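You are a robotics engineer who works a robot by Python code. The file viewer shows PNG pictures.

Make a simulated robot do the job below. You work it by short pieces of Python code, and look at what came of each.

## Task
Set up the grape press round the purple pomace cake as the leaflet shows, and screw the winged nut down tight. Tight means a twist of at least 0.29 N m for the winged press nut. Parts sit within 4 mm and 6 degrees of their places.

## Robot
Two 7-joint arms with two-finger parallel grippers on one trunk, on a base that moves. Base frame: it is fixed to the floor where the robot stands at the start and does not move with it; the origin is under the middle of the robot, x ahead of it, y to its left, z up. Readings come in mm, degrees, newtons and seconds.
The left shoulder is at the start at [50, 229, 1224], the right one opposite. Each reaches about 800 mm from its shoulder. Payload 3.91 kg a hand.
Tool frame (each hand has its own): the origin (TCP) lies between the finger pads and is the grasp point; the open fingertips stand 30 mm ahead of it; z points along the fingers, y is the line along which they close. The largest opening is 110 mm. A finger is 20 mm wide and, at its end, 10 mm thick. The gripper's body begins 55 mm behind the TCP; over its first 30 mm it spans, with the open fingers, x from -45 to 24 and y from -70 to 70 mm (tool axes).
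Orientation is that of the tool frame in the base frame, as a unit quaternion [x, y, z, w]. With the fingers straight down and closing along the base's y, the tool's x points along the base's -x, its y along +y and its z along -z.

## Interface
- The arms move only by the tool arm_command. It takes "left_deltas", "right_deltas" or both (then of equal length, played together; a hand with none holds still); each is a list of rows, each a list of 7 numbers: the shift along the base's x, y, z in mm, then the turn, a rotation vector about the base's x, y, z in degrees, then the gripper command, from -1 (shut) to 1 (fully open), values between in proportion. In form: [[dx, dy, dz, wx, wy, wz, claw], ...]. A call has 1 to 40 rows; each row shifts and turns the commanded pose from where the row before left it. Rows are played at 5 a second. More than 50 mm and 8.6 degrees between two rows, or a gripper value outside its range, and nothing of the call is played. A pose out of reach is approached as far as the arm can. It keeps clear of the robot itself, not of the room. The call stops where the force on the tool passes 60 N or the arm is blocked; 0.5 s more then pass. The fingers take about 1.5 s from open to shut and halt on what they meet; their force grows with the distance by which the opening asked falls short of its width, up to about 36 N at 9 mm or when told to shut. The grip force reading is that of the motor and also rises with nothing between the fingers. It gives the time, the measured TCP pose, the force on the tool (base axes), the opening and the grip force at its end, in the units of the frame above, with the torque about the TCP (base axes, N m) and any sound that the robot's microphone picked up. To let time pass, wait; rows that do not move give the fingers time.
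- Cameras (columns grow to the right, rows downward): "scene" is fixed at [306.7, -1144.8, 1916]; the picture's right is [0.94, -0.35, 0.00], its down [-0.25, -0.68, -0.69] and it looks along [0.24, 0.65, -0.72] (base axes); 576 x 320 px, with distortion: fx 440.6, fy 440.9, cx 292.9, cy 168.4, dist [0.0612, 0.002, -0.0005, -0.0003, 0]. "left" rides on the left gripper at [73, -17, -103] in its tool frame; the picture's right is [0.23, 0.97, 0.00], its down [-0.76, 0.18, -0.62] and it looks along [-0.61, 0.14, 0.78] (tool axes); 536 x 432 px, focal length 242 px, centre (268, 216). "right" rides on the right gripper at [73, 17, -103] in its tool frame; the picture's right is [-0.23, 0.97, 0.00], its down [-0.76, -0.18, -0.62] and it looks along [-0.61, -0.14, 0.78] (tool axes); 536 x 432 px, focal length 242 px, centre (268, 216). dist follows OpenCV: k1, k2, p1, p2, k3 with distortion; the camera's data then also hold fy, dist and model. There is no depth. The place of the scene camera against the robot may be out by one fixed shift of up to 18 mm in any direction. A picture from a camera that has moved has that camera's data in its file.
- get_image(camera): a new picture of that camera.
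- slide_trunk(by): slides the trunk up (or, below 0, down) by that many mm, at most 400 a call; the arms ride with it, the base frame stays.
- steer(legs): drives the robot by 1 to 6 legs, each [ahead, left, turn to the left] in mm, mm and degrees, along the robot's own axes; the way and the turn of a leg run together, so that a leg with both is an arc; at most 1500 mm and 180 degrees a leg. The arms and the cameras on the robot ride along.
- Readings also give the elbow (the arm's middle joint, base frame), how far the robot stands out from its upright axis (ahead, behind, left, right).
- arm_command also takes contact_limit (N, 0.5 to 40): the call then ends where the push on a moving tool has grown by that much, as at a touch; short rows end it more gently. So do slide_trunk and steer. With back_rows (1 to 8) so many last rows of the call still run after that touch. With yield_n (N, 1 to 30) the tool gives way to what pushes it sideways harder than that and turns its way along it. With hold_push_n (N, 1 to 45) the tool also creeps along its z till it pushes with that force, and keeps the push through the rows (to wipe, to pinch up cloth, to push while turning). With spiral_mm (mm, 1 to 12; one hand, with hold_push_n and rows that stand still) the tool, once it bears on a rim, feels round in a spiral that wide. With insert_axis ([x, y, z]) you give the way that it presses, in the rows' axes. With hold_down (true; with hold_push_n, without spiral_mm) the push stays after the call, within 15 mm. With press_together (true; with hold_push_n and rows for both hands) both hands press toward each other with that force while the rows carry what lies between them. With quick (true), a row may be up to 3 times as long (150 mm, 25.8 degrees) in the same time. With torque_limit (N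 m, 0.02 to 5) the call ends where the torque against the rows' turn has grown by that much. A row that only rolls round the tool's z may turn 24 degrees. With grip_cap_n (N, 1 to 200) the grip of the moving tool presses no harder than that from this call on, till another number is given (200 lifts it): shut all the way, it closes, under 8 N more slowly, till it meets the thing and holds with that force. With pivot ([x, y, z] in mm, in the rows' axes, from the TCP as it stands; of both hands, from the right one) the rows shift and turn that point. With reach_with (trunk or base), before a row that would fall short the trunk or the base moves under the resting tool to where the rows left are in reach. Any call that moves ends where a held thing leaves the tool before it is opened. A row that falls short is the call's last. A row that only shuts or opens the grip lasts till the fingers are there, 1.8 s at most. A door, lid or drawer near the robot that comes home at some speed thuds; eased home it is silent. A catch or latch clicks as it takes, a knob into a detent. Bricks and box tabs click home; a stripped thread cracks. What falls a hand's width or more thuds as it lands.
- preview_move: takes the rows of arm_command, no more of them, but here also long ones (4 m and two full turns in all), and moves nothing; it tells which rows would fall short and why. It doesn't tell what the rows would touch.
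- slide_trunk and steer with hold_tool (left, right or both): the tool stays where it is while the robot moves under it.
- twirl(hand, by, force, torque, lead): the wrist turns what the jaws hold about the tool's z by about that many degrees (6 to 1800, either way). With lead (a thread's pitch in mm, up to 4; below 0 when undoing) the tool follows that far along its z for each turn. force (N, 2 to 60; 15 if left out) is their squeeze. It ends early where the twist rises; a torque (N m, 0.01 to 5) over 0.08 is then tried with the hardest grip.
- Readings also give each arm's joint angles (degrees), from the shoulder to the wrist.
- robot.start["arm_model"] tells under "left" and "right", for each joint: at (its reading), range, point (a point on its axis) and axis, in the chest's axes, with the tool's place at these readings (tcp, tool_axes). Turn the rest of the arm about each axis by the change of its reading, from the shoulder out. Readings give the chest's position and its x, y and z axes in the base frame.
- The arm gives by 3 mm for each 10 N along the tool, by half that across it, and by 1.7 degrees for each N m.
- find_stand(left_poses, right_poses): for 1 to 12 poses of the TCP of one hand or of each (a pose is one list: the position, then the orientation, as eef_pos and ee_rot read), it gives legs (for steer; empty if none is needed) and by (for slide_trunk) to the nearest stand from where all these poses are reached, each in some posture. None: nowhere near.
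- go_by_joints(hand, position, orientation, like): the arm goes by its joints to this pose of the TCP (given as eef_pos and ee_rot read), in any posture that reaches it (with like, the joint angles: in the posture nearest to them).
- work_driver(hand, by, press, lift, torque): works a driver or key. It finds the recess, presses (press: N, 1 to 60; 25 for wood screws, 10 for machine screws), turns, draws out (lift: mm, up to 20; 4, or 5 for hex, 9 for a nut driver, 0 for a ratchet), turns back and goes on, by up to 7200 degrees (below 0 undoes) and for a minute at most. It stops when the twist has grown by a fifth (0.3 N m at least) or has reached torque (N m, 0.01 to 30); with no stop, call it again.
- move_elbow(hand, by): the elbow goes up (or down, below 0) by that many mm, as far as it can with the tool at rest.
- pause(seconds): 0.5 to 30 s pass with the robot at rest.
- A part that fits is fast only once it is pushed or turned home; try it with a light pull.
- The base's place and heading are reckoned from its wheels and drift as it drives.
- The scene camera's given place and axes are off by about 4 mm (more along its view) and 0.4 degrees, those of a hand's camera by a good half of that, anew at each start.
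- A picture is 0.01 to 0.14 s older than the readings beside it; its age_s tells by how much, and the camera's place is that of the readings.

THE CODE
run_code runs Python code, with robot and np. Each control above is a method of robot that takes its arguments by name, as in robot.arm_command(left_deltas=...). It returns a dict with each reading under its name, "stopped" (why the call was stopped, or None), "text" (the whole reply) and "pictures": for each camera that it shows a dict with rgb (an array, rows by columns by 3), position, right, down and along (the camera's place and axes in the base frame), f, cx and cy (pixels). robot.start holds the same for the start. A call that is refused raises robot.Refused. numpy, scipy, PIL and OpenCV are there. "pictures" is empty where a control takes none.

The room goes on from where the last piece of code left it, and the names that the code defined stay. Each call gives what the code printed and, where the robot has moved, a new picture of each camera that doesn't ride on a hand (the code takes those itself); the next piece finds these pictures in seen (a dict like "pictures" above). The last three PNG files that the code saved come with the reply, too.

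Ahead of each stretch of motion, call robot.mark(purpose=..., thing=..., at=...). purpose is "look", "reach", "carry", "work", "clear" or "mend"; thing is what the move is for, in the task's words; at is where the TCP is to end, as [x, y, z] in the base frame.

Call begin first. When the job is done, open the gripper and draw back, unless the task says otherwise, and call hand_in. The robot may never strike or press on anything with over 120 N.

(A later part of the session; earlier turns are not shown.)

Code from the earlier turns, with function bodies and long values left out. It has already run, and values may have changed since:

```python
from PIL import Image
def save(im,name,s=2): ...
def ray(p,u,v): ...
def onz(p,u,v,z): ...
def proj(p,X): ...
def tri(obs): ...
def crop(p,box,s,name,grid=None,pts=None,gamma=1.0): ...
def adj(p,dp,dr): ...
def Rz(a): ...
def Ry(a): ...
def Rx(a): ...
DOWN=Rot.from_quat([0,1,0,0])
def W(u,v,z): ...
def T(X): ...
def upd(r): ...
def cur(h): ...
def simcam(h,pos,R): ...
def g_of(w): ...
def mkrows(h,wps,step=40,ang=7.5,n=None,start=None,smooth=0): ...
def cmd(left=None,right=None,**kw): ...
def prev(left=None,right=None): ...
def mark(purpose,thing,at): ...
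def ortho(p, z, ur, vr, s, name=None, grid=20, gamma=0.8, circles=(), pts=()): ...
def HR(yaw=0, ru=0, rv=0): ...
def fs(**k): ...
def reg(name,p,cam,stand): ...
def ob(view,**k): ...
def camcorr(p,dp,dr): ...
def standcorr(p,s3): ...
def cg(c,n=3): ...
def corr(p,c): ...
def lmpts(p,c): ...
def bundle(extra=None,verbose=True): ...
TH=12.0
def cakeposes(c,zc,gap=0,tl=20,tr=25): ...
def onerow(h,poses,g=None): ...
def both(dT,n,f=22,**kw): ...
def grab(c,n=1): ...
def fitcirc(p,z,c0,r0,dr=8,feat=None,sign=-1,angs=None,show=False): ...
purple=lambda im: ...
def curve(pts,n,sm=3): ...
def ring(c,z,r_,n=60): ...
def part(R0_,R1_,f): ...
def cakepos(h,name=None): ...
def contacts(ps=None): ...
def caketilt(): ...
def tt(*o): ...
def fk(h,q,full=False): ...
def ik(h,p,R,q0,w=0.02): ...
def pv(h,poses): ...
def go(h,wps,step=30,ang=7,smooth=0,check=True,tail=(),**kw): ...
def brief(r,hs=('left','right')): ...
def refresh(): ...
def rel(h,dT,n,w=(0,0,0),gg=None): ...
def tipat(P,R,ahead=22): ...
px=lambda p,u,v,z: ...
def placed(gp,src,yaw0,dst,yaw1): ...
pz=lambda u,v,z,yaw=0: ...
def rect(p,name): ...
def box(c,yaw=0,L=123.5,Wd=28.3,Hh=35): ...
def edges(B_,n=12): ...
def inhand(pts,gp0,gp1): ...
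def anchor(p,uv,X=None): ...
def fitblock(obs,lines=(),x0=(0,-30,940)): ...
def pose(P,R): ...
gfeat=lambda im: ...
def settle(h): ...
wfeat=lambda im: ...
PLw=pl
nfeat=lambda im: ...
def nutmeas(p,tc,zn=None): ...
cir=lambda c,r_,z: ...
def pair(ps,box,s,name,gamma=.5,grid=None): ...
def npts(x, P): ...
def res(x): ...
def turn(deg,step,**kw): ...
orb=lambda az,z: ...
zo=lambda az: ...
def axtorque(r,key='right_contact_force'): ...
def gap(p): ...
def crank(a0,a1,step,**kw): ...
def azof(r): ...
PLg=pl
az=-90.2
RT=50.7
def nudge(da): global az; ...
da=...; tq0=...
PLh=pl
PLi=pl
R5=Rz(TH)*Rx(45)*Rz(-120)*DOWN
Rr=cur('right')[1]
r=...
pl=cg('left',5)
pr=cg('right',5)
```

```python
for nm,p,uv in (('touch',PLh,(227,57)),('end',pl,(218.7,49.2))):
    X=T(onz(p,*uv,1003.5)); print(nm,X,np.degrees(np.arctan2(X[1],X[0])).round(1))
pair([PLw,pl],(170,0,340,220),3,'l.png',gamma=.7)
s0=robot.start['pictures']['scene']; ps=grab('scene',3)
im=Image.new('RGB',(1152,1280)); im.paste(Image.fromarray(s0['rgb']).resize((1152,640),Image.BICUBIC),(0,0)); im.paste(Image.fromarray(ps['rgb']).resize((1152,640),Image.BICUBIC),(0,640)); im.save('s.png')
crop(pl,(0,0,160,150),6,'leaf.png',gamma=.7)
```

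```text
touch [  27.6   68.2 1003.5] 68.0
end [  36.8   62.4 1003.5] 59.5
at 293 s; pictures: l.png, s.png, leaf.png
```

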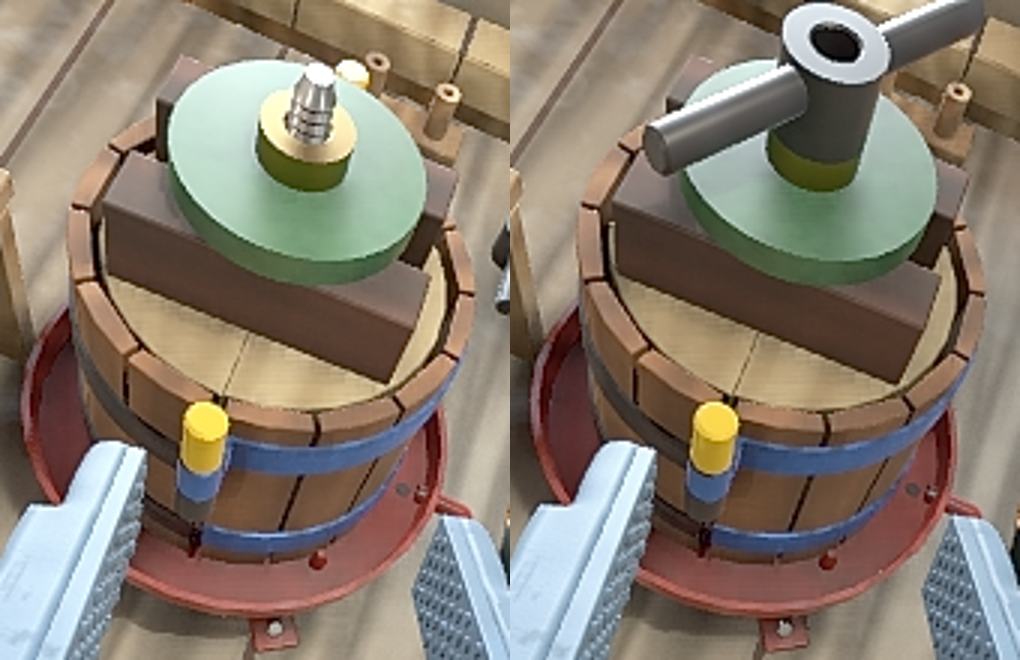

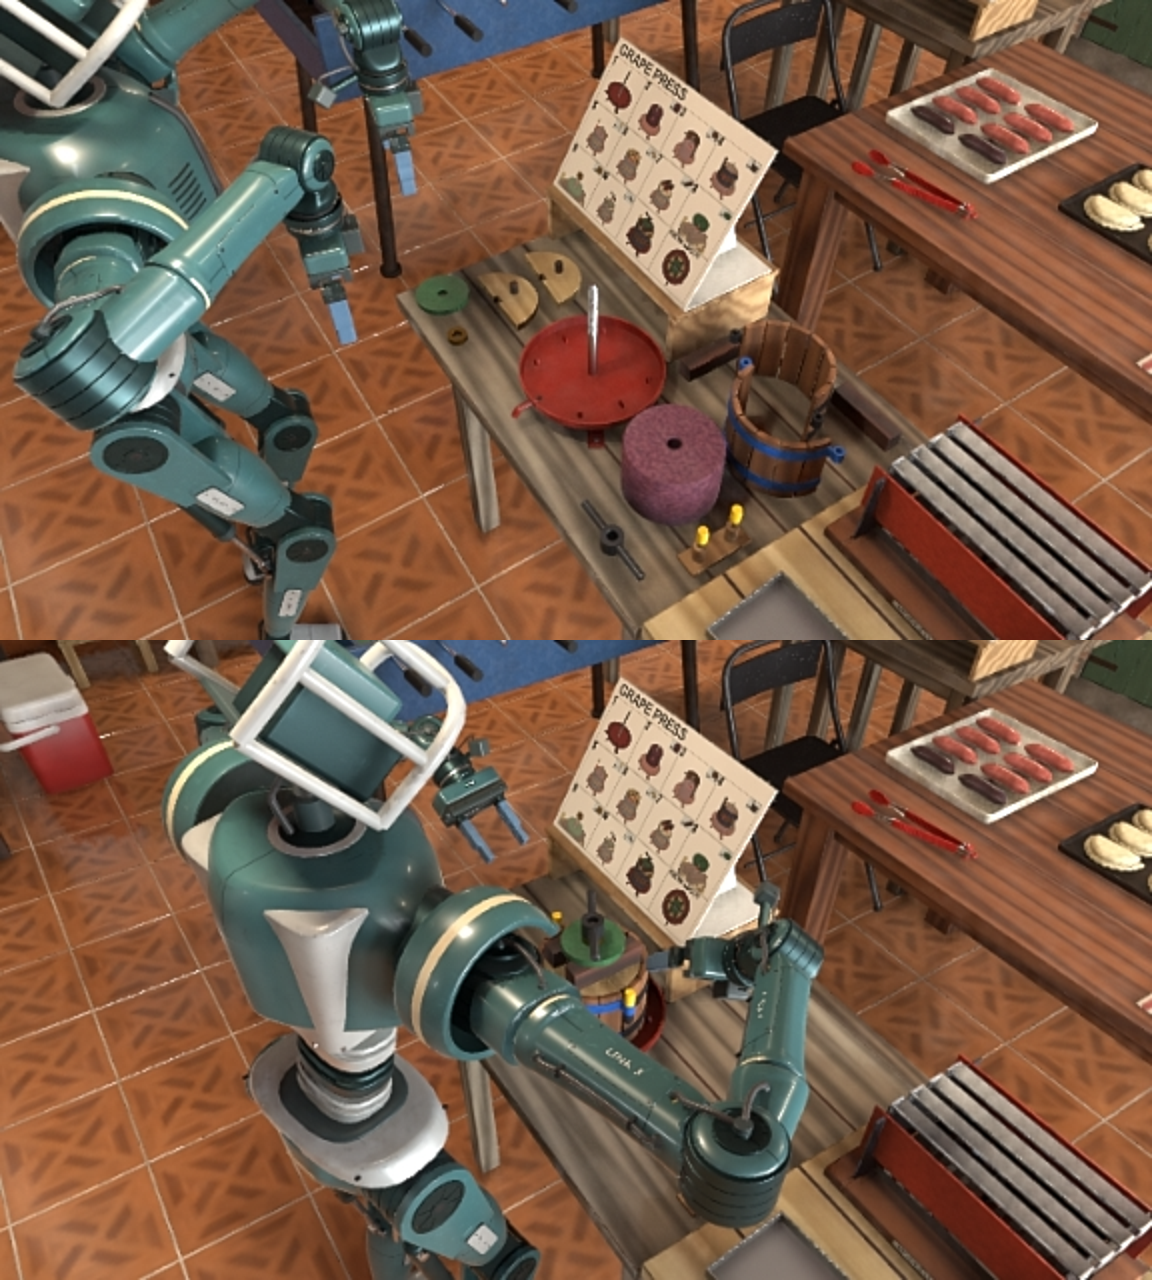

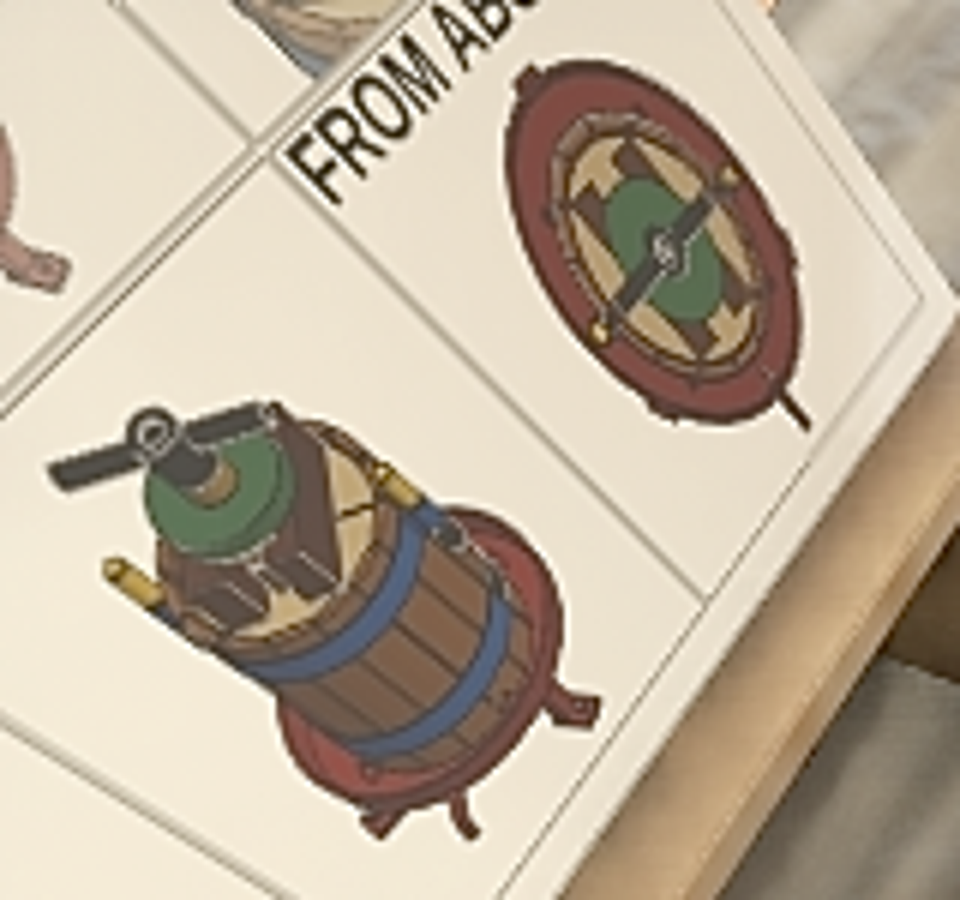

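Request:
hand_in()

```text
Handed in.
```

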